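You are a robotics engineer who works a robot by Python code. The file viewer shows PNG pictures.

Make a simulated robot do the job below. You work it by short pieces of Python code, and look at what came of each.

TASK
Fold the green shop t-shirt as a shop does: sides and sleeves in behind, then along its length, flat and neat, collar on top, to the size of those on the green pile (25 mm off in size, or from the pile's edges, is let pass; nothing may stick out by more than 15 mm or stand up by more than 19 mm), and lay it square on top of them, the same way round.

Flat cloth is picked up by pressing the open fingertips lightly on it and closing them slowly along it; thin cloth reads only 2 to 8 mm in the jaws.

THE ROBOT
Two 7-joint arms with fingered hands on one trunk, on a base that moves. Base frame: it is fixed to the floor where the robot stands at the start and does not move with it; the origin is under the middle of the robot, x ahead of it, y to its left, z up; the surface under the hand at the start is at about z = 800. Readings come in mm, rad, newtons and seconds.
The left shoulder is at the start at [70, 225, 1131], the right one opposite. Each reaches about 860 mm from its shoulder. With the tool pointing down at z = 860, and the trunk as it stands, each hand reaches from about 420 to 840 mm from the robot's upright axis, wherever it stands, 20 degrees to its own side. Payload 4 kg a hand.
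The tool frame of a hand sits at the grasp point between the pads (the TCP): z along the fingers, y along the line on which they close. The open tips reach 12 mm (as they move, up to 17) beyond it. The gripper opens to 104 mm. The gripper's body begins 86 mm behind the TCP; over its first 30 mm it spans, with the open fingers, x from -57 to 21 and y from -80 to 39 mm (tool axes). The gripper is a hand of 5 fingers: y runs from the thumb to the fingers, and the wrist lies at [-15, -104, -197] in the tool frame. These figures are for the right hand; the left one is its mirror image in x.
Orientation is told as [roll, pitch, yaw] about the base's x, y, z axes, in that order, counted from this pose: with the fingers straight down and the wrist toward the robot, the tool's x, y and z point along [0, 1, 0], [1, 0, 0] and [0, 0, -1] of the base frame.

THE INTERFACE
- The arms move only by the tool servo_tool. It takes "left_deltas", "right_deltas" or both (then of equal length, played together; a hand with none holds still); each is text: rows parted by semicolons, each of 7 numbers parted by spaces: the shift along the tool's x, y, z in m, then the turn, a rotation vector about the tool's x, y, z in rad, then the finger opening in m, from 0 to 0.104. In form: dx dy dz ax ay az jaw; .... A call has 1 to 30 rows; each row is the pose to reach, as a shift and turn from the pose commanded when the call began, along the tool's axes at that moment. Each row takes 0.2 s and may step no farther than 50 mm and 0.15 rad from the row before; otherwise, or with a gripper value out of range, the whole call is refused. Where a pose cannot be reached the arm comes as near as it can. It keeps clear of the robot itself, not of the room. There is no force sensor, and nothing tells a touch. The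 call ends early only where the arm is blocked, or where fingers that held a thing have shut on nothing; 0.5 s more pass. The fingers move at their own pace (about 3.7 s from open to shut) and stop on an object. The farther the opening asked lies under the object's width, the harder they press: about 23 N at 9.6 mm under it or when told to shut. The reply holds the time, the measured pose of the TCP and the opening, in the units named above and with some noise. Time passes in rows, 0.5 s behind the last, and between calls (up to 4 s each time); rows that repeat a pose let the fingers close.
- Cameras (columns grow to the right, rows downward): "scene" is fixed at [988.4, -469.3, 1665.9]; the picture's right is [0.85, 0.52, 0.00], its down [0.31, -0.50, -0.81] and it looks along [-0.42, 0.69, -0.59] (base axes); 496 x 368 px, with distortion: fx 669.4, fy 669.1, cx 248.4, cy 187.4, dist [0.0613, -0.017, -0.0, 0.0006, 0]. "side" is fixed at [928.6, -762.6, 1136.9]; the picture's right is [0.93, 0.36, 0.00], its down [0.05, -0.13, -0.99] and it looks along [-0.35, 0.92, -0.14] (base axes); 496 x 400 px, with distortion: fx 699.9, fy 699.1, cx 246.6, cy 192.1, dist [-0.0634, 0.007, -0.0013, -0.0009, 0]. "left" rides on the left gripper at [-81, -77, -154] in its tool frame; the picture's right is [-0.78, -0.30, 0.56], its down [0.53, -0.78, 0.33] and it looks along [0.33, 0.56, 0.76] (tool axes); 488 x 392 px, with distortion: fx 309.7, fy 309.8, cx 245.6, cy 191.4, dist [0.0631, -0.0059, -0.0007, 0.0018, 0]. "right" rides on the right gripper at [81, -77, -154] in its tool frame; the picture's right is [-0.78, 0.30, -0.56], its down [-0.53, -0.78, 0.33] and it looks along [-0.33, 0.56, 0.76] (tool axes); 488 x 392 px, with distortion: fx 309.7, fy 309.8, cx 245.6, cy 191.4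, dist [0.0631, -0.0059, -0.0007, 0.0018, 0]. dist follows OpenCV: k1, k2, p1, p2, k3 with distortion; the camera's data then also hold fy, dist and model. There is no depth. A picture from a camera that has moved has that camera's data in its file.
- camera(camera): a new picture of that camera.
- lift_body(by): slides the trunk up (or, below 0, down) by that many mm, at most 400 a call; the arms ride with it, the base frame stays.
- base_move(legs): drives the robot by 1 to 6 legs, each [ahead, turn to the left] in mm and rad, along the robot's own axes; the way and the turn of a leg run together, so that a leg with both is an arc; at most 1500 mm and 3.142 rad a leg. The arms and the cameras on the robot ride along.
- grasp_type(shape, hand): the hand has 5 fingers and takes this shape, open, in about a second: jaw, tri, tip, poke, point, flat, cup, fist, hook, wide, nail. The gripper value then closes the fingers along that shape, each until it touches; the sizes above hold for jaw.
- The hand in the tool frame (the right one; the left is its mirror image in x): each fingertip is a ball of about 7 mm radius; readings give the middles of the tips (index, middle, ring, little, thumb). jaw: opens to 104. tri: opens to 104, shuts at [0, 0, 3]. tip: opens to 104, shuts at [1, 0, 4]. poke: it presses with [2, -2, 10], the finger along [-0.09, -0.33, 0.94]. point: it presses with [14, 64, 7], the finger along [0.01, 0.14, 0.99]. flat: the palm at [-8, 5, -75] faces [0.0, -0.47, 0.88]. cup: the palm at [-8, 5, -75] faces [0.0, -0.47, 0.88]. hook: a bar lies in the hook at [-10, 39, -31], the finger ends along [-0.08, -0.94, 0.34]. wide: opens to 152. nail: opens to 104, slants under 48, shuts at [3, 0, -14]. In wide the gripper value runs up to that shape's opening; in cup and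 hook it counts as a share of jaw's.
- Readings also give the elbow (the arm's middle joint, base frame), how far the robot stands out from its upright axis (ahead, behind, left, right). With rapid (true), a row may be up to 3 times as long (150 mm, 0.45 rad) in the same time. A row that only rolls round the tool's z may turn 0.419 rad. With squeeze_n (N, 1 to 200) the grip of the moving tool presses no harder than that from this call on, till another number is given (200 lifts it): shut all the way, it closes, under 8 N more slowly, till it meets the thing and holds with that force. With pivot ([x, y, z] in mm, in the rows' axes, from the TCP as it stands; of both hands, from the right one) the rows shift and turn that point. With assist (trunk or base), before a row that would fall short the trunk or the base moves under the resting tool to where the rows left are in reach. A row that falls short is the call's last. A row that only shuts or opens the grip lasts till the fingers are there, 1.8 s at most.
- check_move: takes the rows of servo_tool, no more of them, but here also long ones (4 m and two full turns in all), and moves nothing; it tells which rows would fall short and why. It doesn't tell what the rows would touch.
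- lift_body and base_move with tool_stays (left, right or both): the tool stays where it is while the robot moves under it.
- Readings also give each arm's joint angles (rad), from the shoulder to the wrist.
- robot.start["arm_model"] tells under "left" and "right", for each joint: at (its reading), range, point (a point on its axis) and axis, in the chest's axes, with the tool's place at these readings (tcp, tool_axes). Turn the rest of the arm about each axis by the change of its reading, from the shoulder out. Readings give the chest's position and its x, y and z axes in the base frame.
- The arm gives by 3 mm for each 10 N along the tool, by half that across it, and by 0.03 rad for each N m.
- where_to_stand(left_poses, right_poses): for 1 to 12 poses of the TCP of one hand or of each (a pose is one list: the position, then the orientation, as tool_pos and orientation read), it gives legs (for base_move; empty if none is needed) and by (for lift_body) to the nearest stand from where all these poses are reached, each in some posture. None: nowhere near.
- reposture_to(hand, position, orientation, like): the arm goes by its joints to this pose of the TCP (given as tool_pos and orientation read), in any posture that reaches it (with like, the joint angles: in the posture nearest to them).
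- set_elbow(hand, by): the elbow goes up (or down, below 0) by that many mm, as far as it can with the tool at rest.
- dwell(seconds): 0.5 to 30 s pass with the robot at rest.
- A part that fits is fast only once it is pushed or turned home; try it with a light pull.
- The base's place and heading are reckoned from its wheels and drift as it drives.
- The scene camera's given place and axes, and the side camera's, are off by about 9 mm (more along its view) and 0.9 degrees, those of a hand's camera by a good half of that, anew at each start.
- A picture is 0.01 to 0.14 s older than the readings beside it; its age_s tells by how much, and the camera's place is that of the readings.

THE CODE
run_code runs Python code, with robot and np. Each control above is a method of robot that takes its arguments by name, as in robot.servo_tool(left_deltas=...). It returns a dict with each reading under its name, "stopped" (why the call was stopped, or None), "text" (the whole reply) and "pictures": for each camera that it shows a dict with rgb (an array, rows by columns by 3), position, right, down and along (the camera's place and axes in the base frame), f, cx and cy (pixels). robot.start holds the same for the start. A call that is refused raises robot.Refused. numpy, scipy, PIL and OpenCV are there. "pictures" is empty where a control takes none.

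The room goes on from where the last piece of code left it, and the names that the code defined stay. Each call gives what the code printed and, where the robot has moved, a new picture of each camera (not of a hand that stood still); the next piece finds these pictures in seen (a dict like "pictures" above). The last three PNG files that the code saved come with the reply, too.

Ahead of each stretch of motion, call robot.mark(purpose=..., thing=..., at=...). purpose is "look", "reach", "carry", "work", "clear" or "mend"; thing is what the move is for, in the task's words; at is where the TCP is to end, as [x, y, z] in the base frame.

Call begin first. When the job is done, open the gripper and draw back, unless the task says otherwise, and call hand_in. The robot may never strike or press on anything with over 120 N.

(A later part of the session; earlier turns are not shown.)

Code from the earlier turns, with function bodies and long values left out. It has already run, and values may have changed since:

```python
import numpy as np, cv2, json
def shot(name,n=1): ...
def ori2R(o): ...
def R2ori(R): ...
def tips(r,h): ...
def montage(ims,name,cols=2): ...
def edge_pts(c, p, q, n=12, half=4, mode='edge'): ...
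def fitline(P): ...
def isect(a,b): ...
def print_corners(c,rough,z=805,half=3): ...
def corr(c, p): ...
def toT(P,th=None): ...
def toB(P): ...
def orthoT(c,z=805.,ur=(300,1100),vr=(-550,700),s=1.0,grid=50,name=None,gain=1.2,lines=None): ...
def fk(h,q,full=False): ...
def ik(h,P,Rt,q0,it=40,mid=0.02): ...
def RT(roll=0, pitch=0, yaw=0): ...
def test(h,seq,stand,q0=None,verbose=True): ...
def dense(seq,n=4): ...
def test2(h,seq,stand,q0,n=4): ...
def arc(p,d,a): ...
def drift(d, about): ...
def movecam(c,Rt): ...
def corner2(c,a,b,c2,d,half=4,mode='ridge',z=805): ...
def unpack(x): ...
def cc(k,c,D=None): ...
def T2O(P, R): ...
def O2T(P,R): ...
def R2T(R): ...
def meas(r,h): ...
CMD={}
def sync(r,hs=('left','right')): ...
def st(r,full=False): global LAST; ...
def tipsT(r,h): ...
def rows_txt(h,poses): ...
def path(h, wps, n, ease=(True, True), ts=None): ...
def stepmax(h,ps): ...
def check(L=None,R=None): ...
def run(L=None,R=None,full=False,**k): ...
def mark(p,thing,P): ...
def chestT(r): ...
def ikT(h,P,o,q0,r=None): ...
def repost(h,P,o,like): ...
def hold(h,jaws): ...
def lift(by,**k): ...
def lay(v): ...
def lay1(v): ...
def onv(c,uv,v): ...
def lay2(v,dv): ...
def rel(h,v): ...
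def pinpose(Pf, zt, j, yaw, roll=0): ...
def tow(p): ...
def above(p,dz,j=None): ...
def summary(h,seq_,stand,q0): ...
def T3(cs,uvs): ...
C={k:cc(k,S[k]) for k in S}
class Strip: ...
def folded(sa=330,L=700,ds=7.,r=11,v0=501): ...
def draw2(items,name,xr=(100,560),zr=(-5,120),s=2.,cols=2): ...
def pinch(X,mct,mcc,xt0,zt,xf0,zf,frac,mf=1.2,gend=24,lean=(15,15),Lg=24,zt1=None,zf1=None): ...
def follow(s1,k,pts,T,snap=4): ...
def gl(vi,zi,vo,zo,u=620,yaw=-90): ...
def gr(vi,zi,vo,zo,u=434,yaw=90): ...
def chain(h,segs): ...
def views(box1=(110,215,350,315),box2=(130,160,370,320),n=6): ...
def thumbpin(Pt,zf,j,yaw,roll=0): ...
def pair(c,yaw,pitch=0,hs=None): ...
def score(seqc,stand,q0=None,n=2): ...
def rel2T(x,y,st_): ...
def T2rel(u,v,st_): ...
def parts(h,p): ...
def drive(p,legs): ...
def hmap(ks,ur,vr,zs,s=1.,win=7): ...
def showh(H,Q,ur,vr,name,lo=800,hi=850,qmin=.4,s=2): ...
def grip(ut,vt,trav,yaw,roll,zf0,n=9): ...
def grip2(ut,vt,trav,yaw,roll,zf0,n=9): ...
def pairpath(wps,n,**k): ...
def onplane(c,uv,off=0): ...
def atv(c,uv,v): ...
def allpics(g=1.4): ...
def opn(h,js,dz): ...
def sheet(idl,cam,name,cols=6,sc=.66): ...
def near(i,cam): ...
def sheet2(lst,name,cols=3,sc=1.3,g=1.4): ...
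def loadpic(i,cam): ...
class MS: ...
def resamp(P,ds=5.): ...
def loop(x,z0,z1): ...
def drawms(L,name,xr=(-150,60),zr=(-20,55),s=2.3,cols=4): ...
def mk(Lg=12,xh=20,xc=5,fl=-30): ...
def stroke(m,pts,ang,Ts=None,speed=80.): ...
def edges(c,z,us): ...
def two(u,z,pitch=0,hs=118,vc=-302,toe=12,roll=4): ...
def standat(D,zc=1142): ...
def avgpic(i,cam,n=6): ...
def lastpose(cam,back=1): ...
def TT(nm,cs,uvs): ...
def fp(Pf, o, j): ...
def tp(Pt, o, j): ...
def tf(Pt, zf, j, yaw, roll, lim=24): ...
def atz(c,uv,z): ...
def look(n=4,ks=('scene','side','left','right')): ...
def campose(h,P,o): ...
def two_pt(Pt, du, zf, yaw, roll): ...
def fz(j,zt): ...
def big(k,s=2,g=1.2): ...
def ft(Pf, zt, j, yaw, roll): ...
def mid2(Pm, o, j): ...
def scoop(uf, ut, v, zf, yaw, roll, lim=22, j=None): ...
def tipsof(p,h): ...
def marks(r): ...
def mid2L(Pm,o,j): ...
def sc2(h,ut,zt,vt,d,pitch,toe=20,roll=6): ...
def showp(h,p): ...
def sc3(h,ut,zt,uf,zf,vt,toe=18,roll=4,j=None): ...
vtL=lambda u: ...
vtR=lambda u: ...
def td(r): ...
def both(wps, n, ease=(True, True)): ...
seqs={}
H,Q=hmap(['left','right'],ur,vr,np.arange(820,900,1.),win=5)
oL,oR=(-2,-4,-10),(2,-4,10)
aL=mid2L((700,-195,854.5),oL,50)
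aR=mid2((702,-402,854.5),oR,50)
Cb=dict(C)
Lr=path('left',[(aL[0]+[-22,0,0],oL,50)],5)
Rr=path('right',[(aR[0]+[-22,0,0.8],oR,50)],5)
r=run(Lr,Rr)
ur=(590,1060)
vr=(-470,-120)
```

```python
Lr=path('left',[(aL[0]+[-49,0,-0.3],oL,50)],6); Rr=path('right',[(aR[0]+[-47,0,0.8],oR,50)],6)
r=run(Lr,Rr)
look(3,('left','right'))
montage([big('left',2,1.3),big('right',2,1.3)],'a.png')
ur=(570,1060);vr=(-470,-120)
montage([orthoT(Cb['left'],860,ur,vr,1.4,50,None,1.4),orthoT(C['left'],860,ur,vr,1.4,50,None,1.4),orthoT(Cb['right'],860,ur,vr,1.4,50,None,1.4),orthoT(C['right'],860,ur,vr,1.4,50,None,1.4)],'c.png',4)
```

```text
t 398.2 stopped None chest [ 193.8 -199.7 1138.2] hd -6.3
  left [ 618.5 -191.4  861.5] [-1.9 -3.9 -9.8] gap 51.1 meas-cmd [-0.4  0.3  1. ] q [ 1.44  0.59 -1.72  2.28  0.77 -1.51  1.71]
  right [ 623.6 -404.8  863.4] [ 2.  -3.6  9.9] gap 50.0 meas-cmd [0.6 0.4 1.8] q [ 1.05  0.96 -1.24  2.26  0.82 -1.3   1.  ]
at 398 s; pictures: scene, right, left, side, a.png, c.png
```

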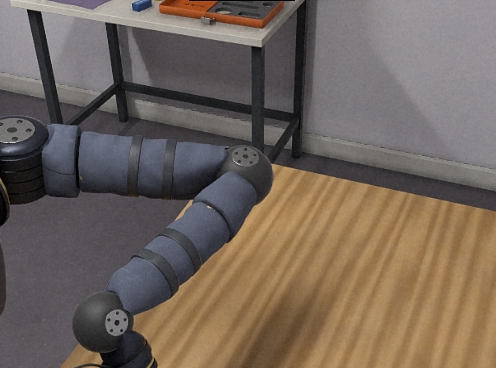

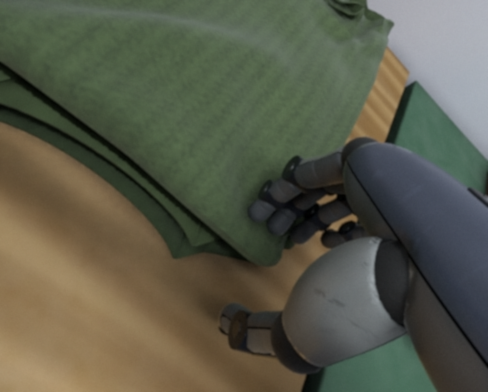

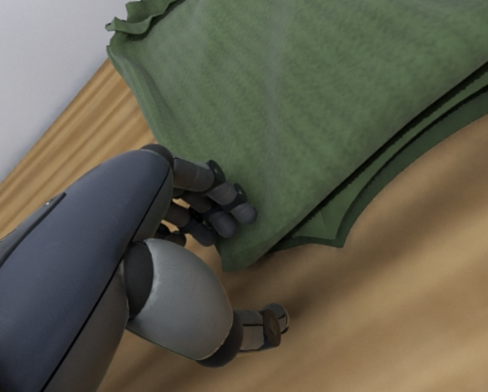

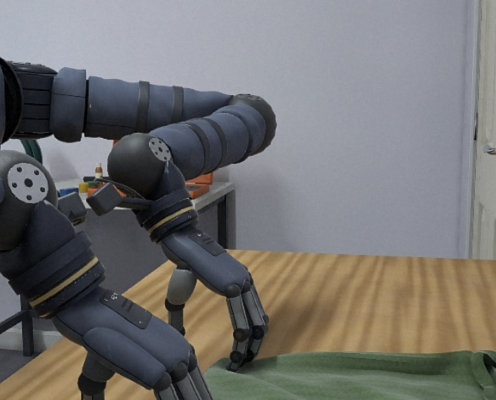

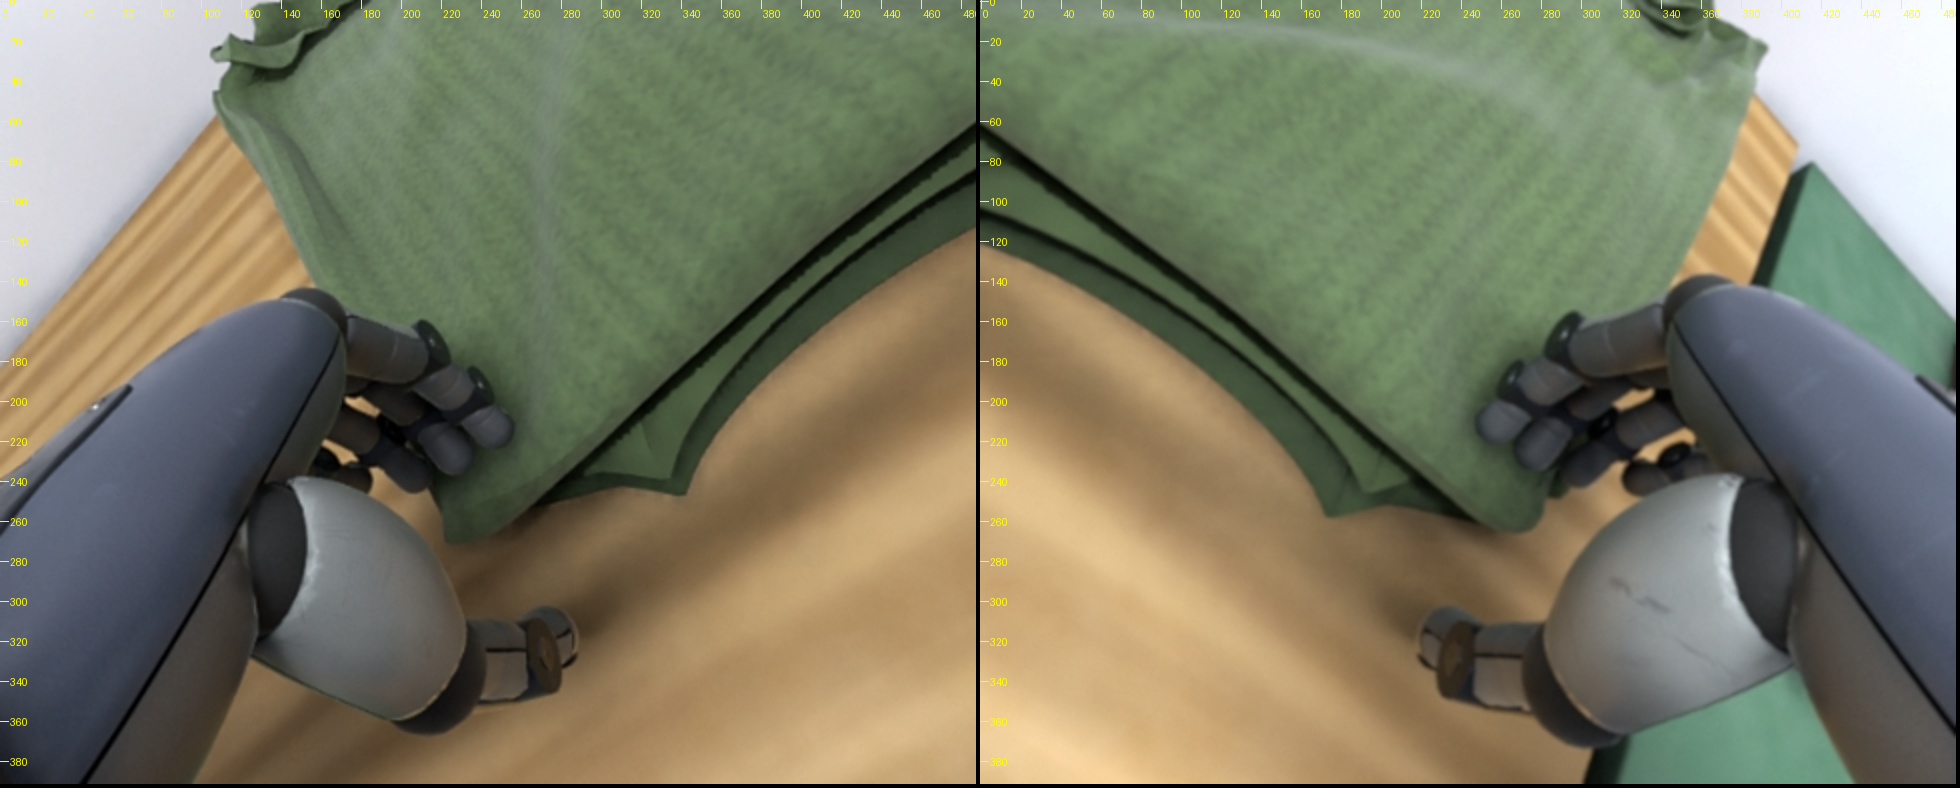

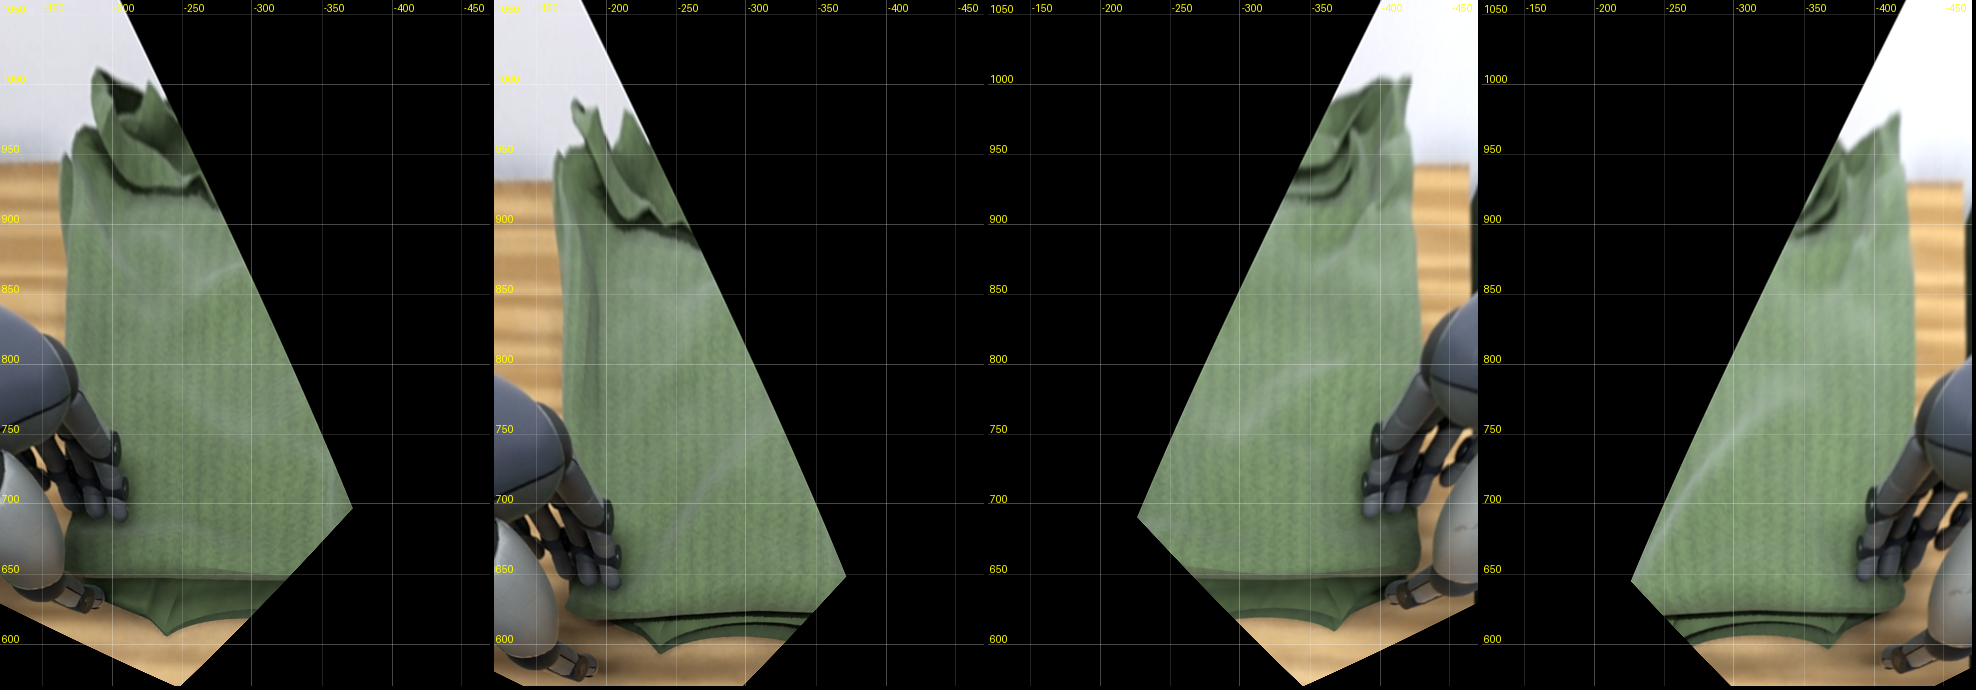

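```python
Lr=path('left',[(CMD['left'][0]+[1,0,25],oL,50),((720,-196,965),(-3,-6,-10),52),((860,-196,985),(-4,-8,-10),55)],14)
Rr=path('right',[(CMD['right'][0]+[1,0,25],oR,50),((720,-396,965),(3,-6,10),52),((860,-394,985),(4,-8,10),55)],14)
check(Lr,Rr)
mark('reach','open end of the folded shirt',(930,-295,870))
r=run(Lr,Rr)
look(4)
C15=dict(C)
montage([big('left',2,1.3),big('right',2,1.3)],'a.png')
ur=(780,1020);vr=(-460,-130)
montage([orthoT(C['left'],858,ur,vr,3,20,None,1.5),orthoT(C['right'],858,ur,vr,3,20,None,1.5)],'c.png')
H,Q=hmap(['left','right'],ur,vr,np.arange(820,900,1.),win=4)
showh(H,Q,ur,vr,'b.png',840,890,s=4)
```

```text
left 14 rows, max step 30.8 mm 0.011 rad
right 14 rows, max step 30.3 mm 0.011 rad
every row is in reach
left fingertips at the last pose, as now bent (base frame): [[916.0, -53.0, 978.0], [916.0, -36.0, 977.0], [916.0, -20.0, 980.0], [921.0, -4.0, 990.0], [851.0, -48.0, 987.0]]
right fingertips at the last pose, as now bent (base frame): [[945.0, -227.0, 978.0], [950.0, -243.0, 976.0], [957.0, -259.0, 978.0], [966.0, -273.0, 990.0], [886.0, -254.0, 987.0]]
t 401.6 stopped None chest [ 193.7 -199.9 1138.3] hd -6.3
  left [ 859.4 -195.7  985.6] [ -3.9  -7.8 -10.1] gap 53.6 meas-cmd [-0.6  0.3  0.6] q [ 1.62  0.43 -1.48  1.32  1.24 -1.31  0.89]
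  right [ 859.4 -394.2  985.3] [ 3.9 -8.  10.1] gap 54.8 meas-cmd [-0.6 -0.2  0.3] q [ 1.44  0.41 -1.14  1.17  1.17 -1.38  0.42]
at 402 s; pictures: scene, right, left, side, a.png, c.png, b.png
```

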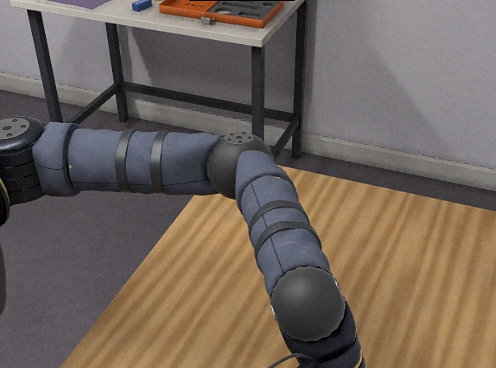

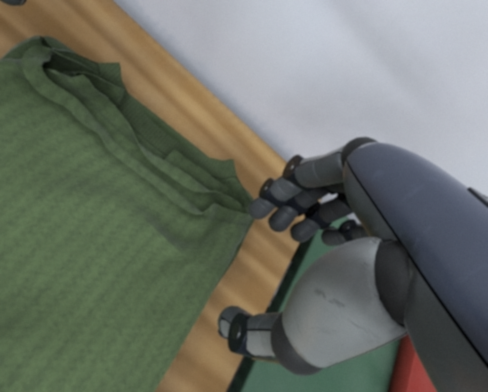

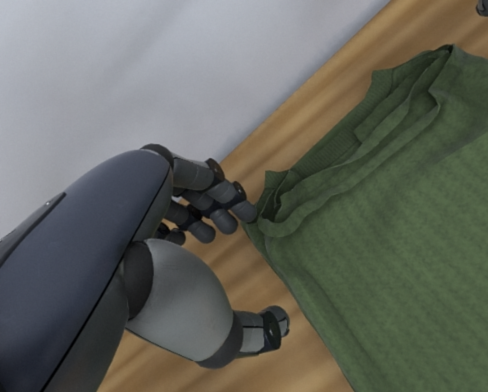

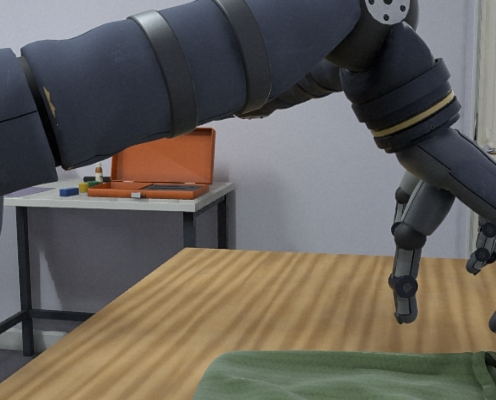

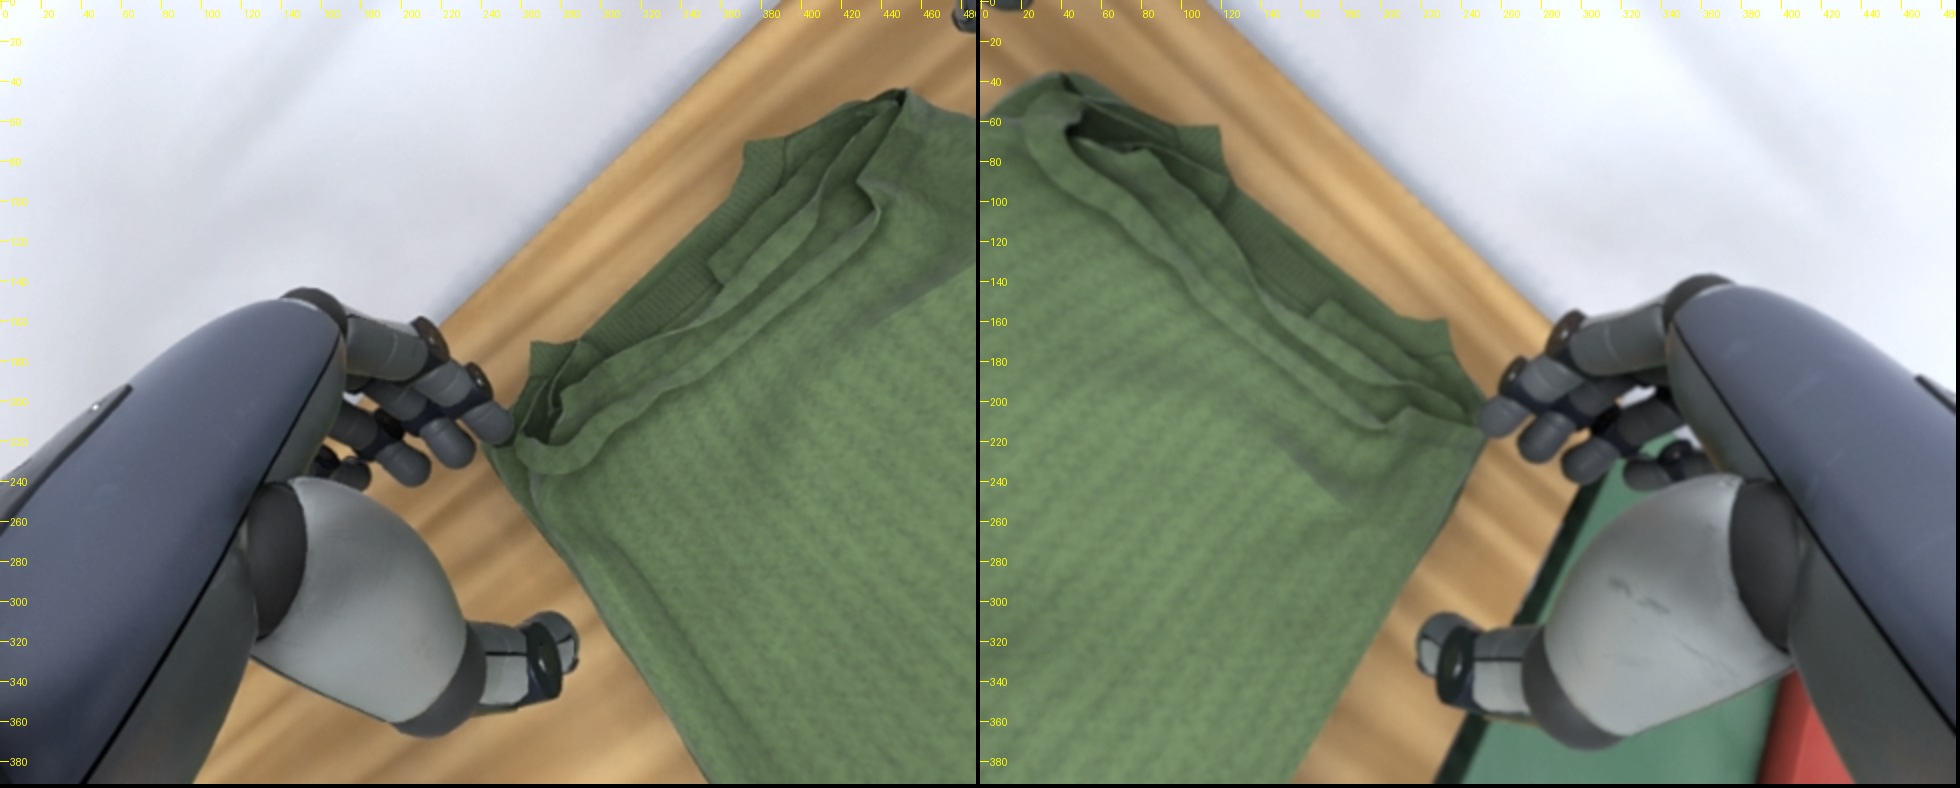

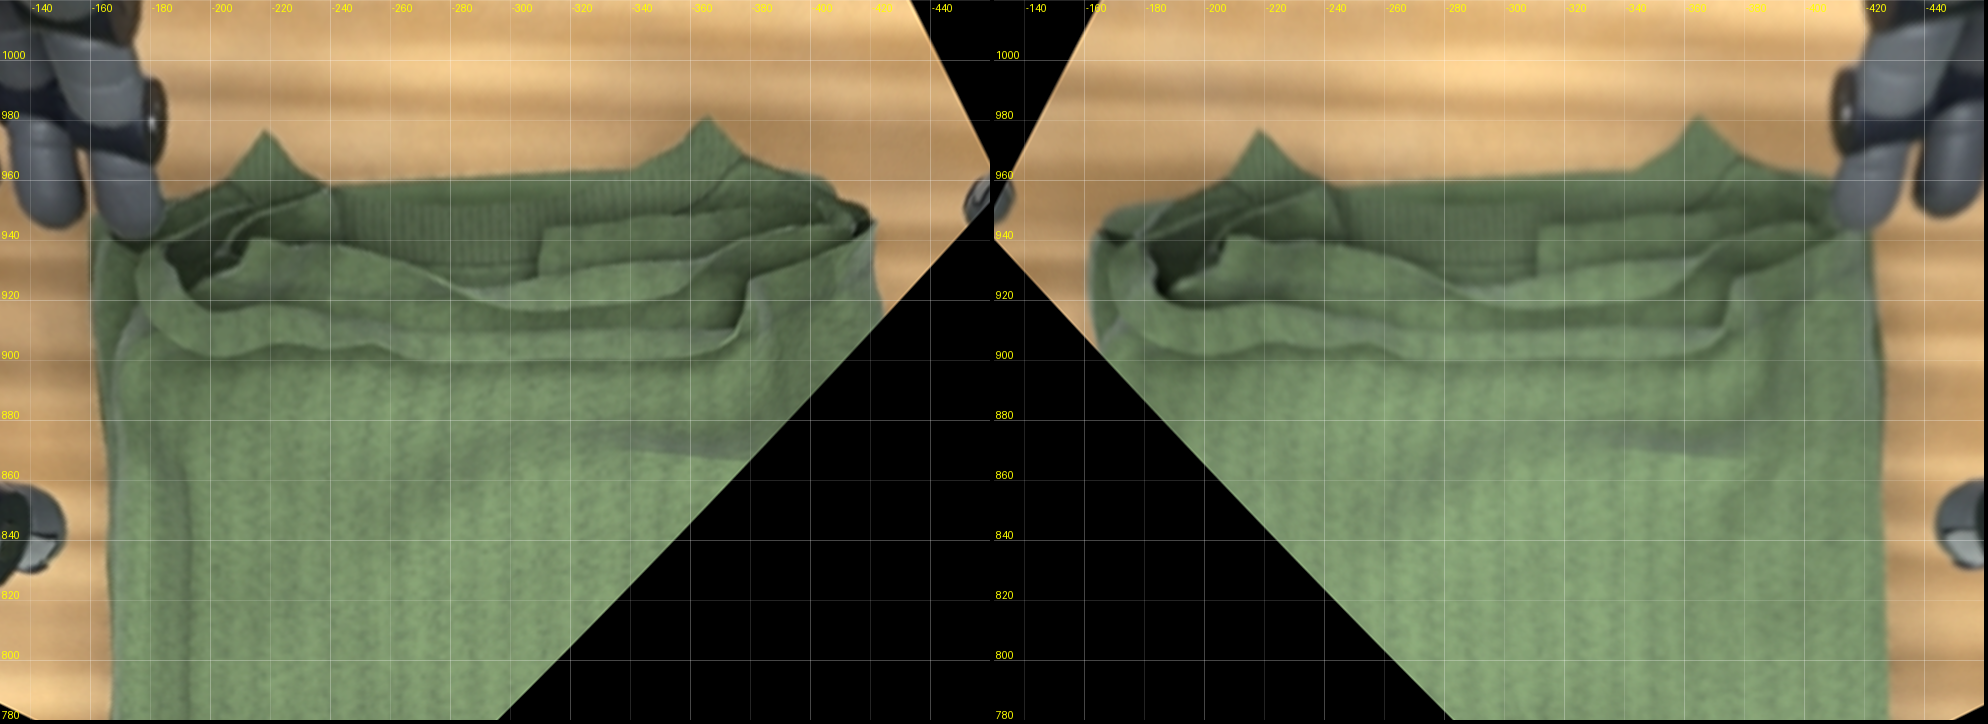

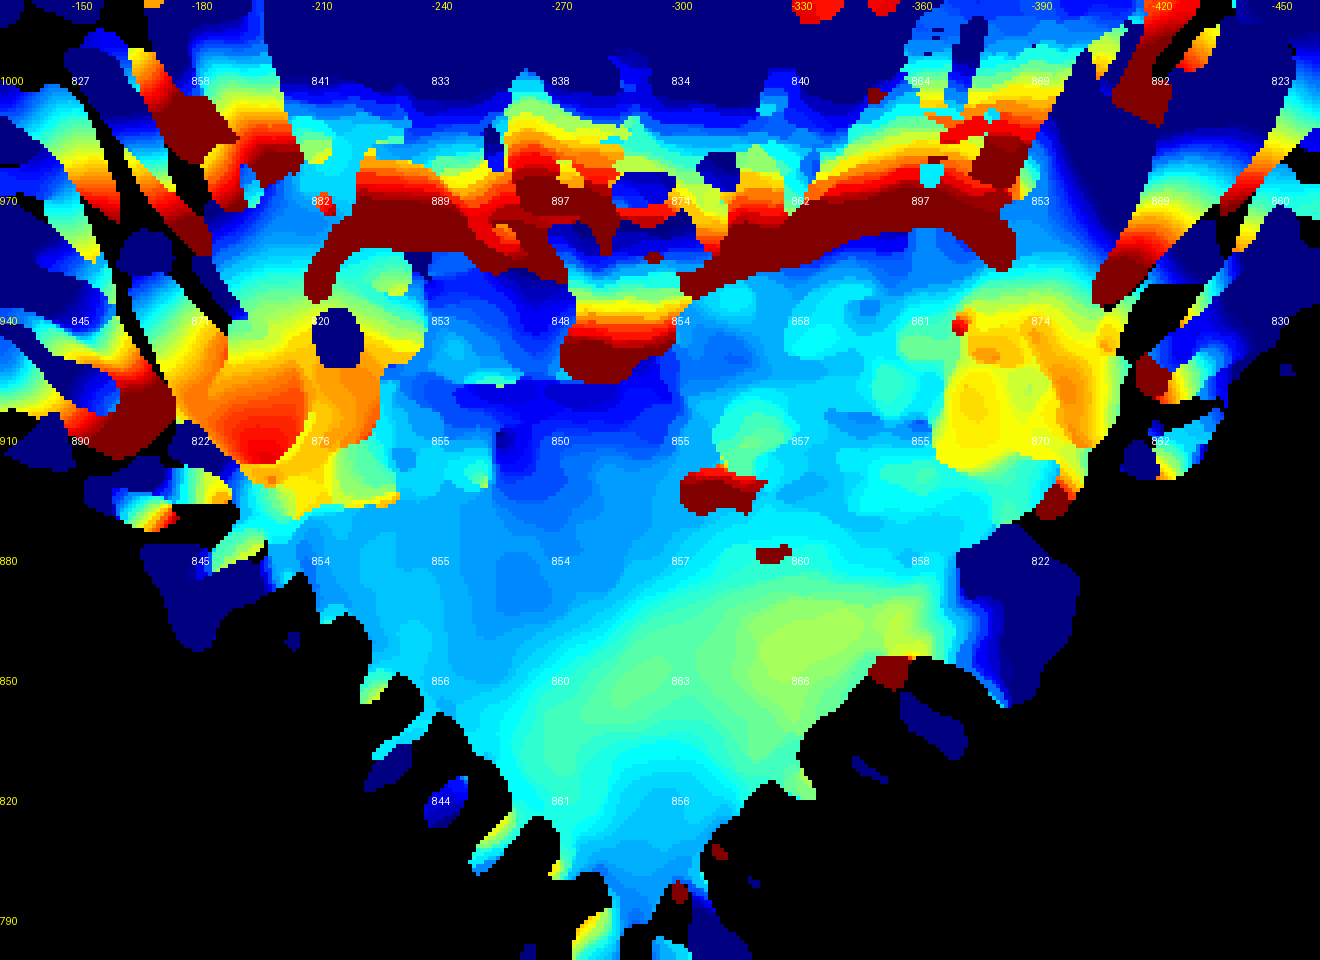

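```python
PtL=np.array([886.,-204.,855.3]); PtR=np.array([891.,-382.,855.6])
def sp(h,du,zf,toe=11,roll=2,j=None,dt=(0,0,0)):
    s=1 if h=='right' else -1
    Pt=(PtR if s>0 else PtL)+np.array(dt)
    d=np.hypot(du,zf-Pt[2]); th=np.degrees(np.arctan2(zf-Pt[2]+1.4,du))
    return tp(Pt,(s*roll,th,s*toe),max(d-15,0) if j is None else j)
dus=np.arange(27,108,5.4)
brush=[(du,np.interp(du,[27,45,70,92,108],[858.5,858,856,855,848])) for du in dus]+[(107,846)]
seqs={}
for h in('left','right'):
    g0=sp(h,22,859)
    seqs[h]=path(h,[above(g0,40,14),above(g0,0)],11)+[sp(h,*b) for b in brush]
    showp(h,g0); showp(h,seqs[h][-1])
print(len(seqs['left']))
check(seqs['left'],seqs['right'])
```

```text
left [ 896.1 -205.9  860.5] 7.3 idx [ 906.4 -214.1  859.6] mid [ 909.7 -197.4  859. ] th [ 886.  -204.   855.3]
left [ 938.8 -214.2  854.1] 92.4 idx [ 989.9 -230.3  846.6] mid [ 993.1 -213.7  846. ] th [ 886.  -204.   855.3]
right [ 901.1 -380.1  860.7] 7.3 idx [ 911.4 -371.9  859.6] mid [ 914.7 -388.6  859. ] th [ 891.  -382.   855.6]
right [ 943.8 -371.8  854.3] 92.4 idx [ 994.9 -355.7  846.6] mid [ 998.1 -372.3  846. ] th [ 891.  -382.   855.6]
27
left 27 rows, max step 18.2 mm 0.079 rad
right 27 rows, max step 18.2 mm 0.076 rad
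every row is in reach
left fingertips at the last pose, as now bent (base frame): [[999.0, -59.0, 849.0], [999.0, -42.0, 848.0], [1001.0, -25.0, 852.0], [1004.0, -10.0, 863.0], [930.0, -52.0, 855.0]]
right fingertips at the last pose, as now bent (base frame): [[1026.0, -190.0, 848.0], [1032.0, -206.0, 848.0], [1039.0, -222.0, 850.0], [1047.0, -235.0, 863.0], [963.0, -220.0, 855.0]]
at 402 s; pictures: scene, side
```

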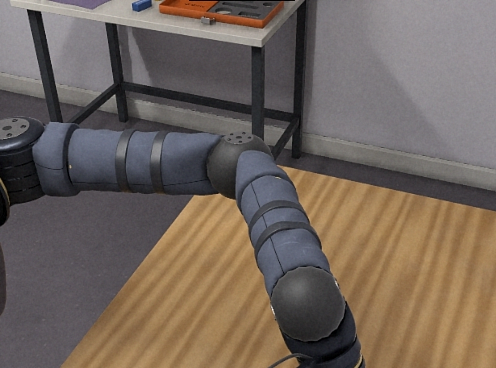

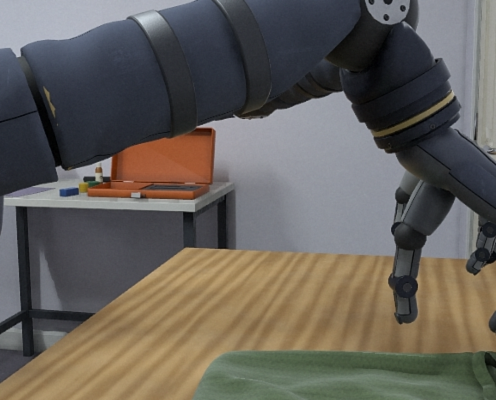

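```python
look(4)
a=big('left',2); b=big('right',2)
montage([a,b],'m1.png') if False else None
for h in('left','right'):
    for i,p in enumerate(seqs[h]):
        T=tipsof(p,h); print(h,i,p[0].round(1),R2T(p[1]).round(1),round(p[2],1),'idx',T[0],'th',T[4])
```

```text
left 0 [ 862.5 -196.7  983.8] [ -3.9  -6.5 -10.1] 52.9 idx [ 894.3 -208.7  976.6] th [ 828.9 -190.9  984.9]
left 1 [ 867.3 -198.   980.7] [ -3.6  -3.7 -10.2] 49.0 idx [ 897.4 -209.7  975.2] th [ 835.7 -192.5  979.9]
left 2 [ 874.  -199.8  974.3] [ -3.2   0.2 -10.4] 43.3 idx [ 901.5 -211.2  970.9] th [ 845.3 -194.7  971.4]
left 3 [ 881.7 -201.9  963.1] [ -2.8   4.7 -10.6] 36.2 idx [ 905.9 -212.7  961.6] th [ 856.8 -197.4  958.2]
left 4 [ 887.9 -203.6  949.2] [ -2.5   8.3 -10.8] 29.7 idx [ 909.  -213.9  949. ] th [ 866.6 -199.7  943.2]
left 5 [ 892.5 -204.9  933.4] [ -2.2  11.  -10.9] 23.8 idx [ 910.7 -214.6  933.6] th [ 874.3 -201.5  927. ]
left 6 [ 895.3 -205.6  916.2] [ -2.   12.6 -11. ] 18.3 idx [ 910.8 -214.9  916.3] th [ 879.9 -202.8  909.8]
left 7 [ 896.1 -205.9  898. ] [ -2.   13.1 -11. ] 13.4 idx [ 909.3 -214.7  897.7] th [ 883.1 -203.4  892.1]
left 8 [ 896.1 -205.9  880.6] [ -2.   13.1 -11. ] 10.1 idx [ 907.7 -214.4  879.9] th [ 884.6 -203.7  875. ]
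left 9 [ 896.1 -205.9  867.3] [ -2.   13.1 -11. ] 8.2 idx [ 906.8 -214.2  866.4] th [ 885.6 -203.9  861.9]
left 10 [ 896.1 -205.9  860.5] [ -2.   13.1 -11. ] 7.3 idx [ 906.4 -214.1  859.6] th [ 886.  -204.   855.3]
left 11 [ 898.7 -206.4  860.3] [ -2.    9.7 -11. ] 12.2 idx [ 911.3 -215.1  859.1] th [ 886.  -204.   855.3]
left 12 [ 901.5 -206.9  860.3] [ -2.    7.8 -11. ] 17.5 idx [ 916.6 -216.1  858.9] th [ 886.  -204.   855.3]
left 13 [ 904.2 -207.4  860.2] [ -2.    6.5 -11. ] 22.9 idx [ 921.9 -217.1  858.8] th [ 886.  -204.   855.3]
left 14 [ 906.9 -208.   860.2] [ -2.    5.5 -11. ] 28.3 idx [ 927.2 -218.2  858.7] th [ 886.  -204.   855.3]
left 15 [ 909.6 -208.5  860. ] [ -2.    4.5 -11. ] 33.7 idx [ 932.5 -219.2  858.3] th [ 886.  -204.   855.3]
left 16 [ 912.3 -209.   859.8] [ -2.    3.6 -11. ] 39.0 idx [ 937.8 -220.2  857.9] th [ 886.  -204.   855.3]
left 17 [ 915.  -209.5  859.6] [ -2.    2.8 -11. ] 44.4 idx [ 943.1 -221.3  857.5] th [ 886.  -204.   855.3]
left 18 [ 917.7 -210.1  859.4] [ -2.    2.2 -11. ] 49.8 idx [ 948.5 -222.3  857. ] th [ 886.  -204.   855.3]
left 19 [ 920.4 -210.6  859.1] [ -2.    1.7 -11. ] 55.2 idx [ 953.8 -223.3  856.6] th [ 886.  -204.   855.3]
left 20 [ 923.  -211.1  859. ] [ -2.    1.4 -11. ] 60.6 idx [ 959.1 -224.3  856.4] th [ 886.  -204.   855.3]
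left 21 [ 925.7 -211.6  858.9] [ -2.    1.1 -11. ] 66.0 idx [ 964.4 -225.4  856.1] th [ 886.  -204.   855.3]
left 22 [ 928.4 -212.1  858.8] [ -2.    0.9 -11. ] 71.4 idx [ 969.7 -226.4  855.9] th [ 886.  -204.   855.3]
left 23 [ 931.  -212.7  858.7] [ -2.    0.7 -11. ] 76.8 idx [ 975.  -227.4  855.6] th [ 886.  -204.   855.3]
left 24 [ 933.8 -213.2  857.5] [ -2.   -0.7 -11. ] 82.2 idx [ 980.3 -228.5  853.3] th [ 886.  -204.   855.3]
left 25 [ 936.5 -213.7  856.3] [ -2.  -2. -11.] 87.7 idx [ 985.6 -229.5  851. ] th [ 886.  -204.   855.3]
left 26 [ 938.8 -214.2  854.1] [ -2.   -4.2 -11. ] 92.4 idx [ 989.9 -230.3  846.6] th [ 886.  -204.   855.3]
right 0 [ 862.9 -393.   983.8] [ 3.9 -6.6 10.1] 53.0 idx [ 894.6 -381.1  976.5] th [ 829.3 -398.8  984.9]
right 1 [ 868.3 -391.2  980.7] [ 3.6 -3.9 10.2] 49.0 idx [ 898.4 -379.4  975.1] th [ 836.7 -396.7  980.1]
right 2 [ 875.9 -388.6  974.4] [ 3.2 -0.1 10.4] 43.3 idx [ 903.5 -377.3  970.8] th [ 847.2 -393.7  971.6]
right 3 [ 884.7 -385.7  963.2] [ 2.8  4.2 10.6] 36.2 idx [ 909.  -374.8  961.6] th [ 859.8 -390.2  958.5]
right 4 [ 891.8 -383.3  949.4] [ 2.5  7.7 10.8] 29.8 idx [ 912.9 -373.   948.9] th [ 870.4 -387.2  943.6]
right 5 [ 897.1 -381.5  933.6] [ 2.2 10.3 10.9] 23.8 idx [ 915.3 -371.7  933.6] th [ 878.8 -384.9  927.4]
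right 6 [ 900.2 -380.4  916.4] [ 2.  11.9 11. ] 18.4 idx [ 915.8 -371.2  916.3] th [ 884.7 -383.3  910.2]
right 7 [ 901.1 -380.1  898.2] [ 2.  12.3 11. ] 13.4 idx [ 914.3 -371.3  897.7] th [ 888.1 -382.6  892.4]
right 8 [ 901.1 -380.1  880.8] [ 2.  12.3 11. ] 10.1 idx [ 912.7 -371.6  879.9] th [ 889.6 -382.3  875.3]
right 9 [ 901.1 -380.1  867.4] [ 2.  12.3 11. ] 8.2 idx [ 911.8 -371.8  866.4] th [ 890.6 -382.1  862.2]
right 10 [ 901.1 -380.1  860.7] [ 2.  12.3 11. ] 7.3 idx [ 911.4 -371.9  859.6] th [ 891.  -382.   855.6]
right 11 [ 903.7 -379.6  860.5] [ 2.  9. 11.] 12.2 idx [ 916.3 -370.9  859.1] th [ 891.  -382.   855.6]
right 12 [ 906.5 -379.1  860.4] [ 2.   7.3 11. ] 17.5 idx [ 921.6 -369.9  858.9] th [ 891.  -382.   855.6]
right 13 [ 909.2 -378.6  860.4] [ 2.  6. 11.] 22.9 idx [ 926.9 -368.9  858.8] th [ 891.  -382.   855.6]
right 14 [ 911.9 -378.   860.3] [ 2.   5.1 11. ] 28.3 idx [ 932.2 -367.8  858.7] th [ 891.  -382.   855.6]
right 15 [ 914.6 -377.5  860.1] [ 2.   4.1 11. ] 33.6 idx [ 937.5 -366.8  858.3] th [ 891.  -382.   855.6]
right 16 [ 917.3 -377.   859.9] [ 2.   3.3 11. ] 39.0 idx [ 942.8 -365.8  857.9] th [ 891.  -382.   855.6]
right 17 [ 920.  -376.5  859.7] [ 2.   2.6 11. ] 44.4 idx [ 948.1 -364.7  857.5] th [ 891.  -382.   855.6]
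right 18 [ 922.7 -375.9  859.5] [ 2.  2. 11.] 49.8 idx [ 953.5 -363.7  857. ] th [ 891.  -382.   855.6]
right 19 [ 925.4 -375.4  859.3] [ 2.   1.5 11. ] 55.2 idx [ 958.8 -362.7  856.6] th [ 891.  -382.   855.6]
right 20 [ 928.1 -374.9  859.2] [ 2.   1.2 11. ] 60.6 idx [ 964.1 -361.7  856.4] th [ 891.  -382.   855.6]
right 21 [ 930.7 -374.4  859. ] [ 2.   0.9 11. ] 66.0 idx [ 969.4 -360.6  856.1] th [ 891.  -382.   855.6]
right 22 [ 933.4 -373.9  858.9] [ 2.   0.7 11. ] 71.4 idx [ 974.7 -359.6  855.9] th [ 891.  -382.   855.6]
right 23 [ 936.1 -373.3  858.8] [ 2.   0.5 11. ] 76.8 idx [ 980.  -358.6  855.6] th [ 891.  -382.   855.6]
right 24 [ 938.8 -372.8  857.7] [ 2.  -0.9 11. ] 82.2 idx [ 985.3 -357.5  853.3] th [ 891.  -382.   855.6]
right 25 [ 941.5 -372.3  856.5] [ 2.  -2.1 11. ] 87.7 idx [ 990.6 -356.5  851. ] th [ 891.  -382.   855.6]
right 26 [ 943.8 -371.8  854.3] [ 2.  -4.4 11. ] 92.4 idx [ 994.9 -355.7  846.6] th [ 891.  -382.   855.6]
at 402 s; pictures: none, as the robot has not moved
```

```python
big('left',2).save('a.png'); big('right',2).save('b.png'); big('side',2).save('c.png')
```

```text
at 402 s; pictures: a.png, b.png, c.png
```

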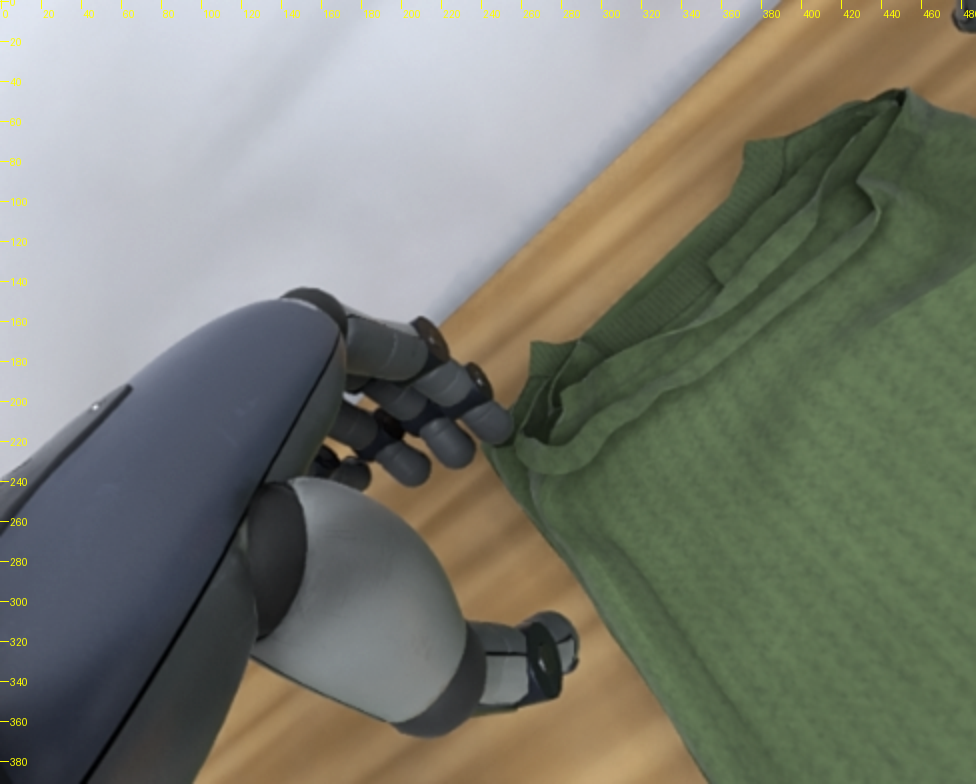

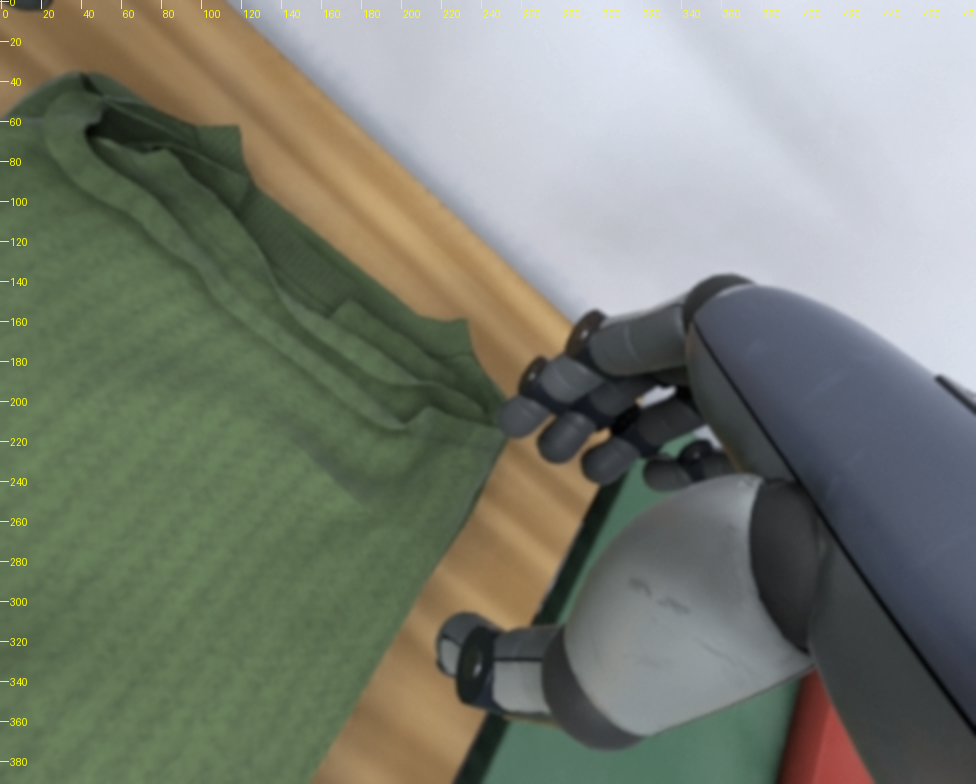

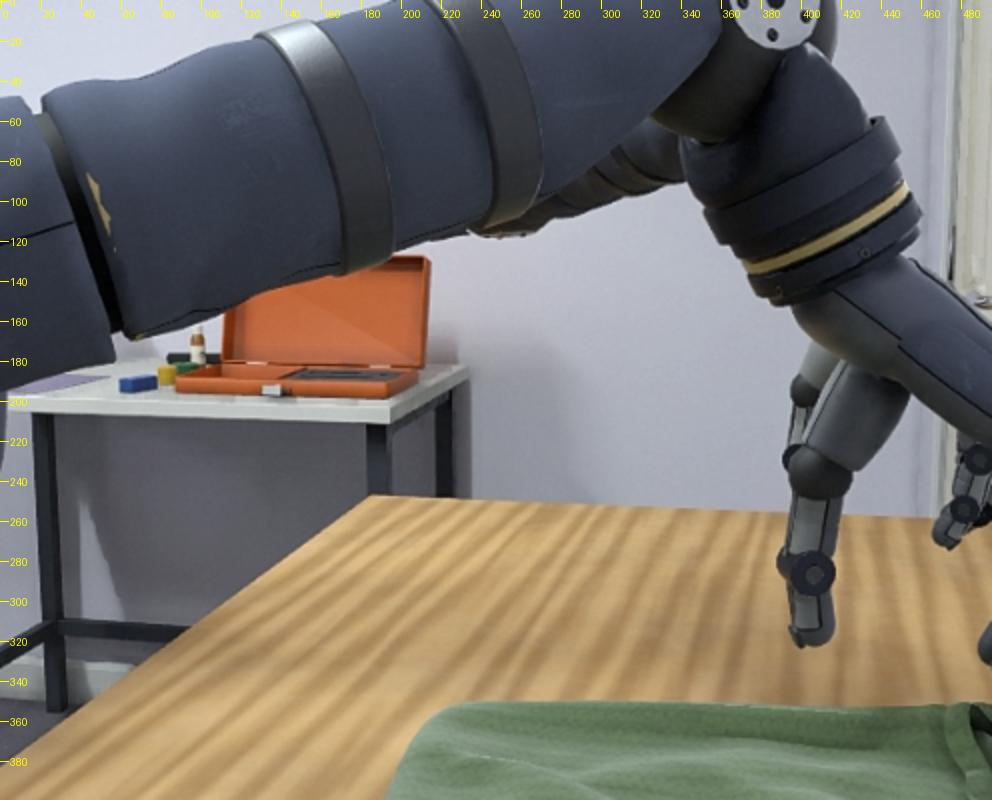

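```python
mark('reach','green t-shirt, collar end of the folded packet',(940,-295,854))
r=run(seqs['left'],seqs['right'])
for h in('left','right'): print(h,tipsT(r,h).round(1))
look(4)
big('left',2).save('a.png'); big('right',2).save('b.png')
```

```text
t 407.5 stopped None chest [ 193.7 -199.7 1138.9] hd -6.3
  left [ 938.  -213.7  855.2] [ -1.9  -4.3 -11. ] gap 92.9 meas-cmd [-0.8  0.5  1.1] q [ 1.43  0.2  -1.56  0.84  1.15 -0.98  0.7 ]
  right [ 943.1 -372.1  855. ] [ 2.  -4.5 11.1] gap 91.0 meas-cmd [-0.7 -0.2  0.7] q [ 1.35  0.08 -1.18  0.51  1.12 -0.98  0.1 ]
left [[ 988.  -230.5  847.3]
 [ 992.2 -213.   847. ]
 [ 996.8 -196.2  849.7]
 [ 996.3 -181.7  864.6]
 [ 882.5 -203.2  856.6]]
right [[ 993.8 -356.   846.5]
 [ 996.6 -372.4  847. ]
 [1000.9 -389.2  850. ]
 [1003.  -404.8  865.6]
 [ 886.9 -383.2  857.5]]
at 408 s; pictures: scene, right, left, side, a.png, b.png
```

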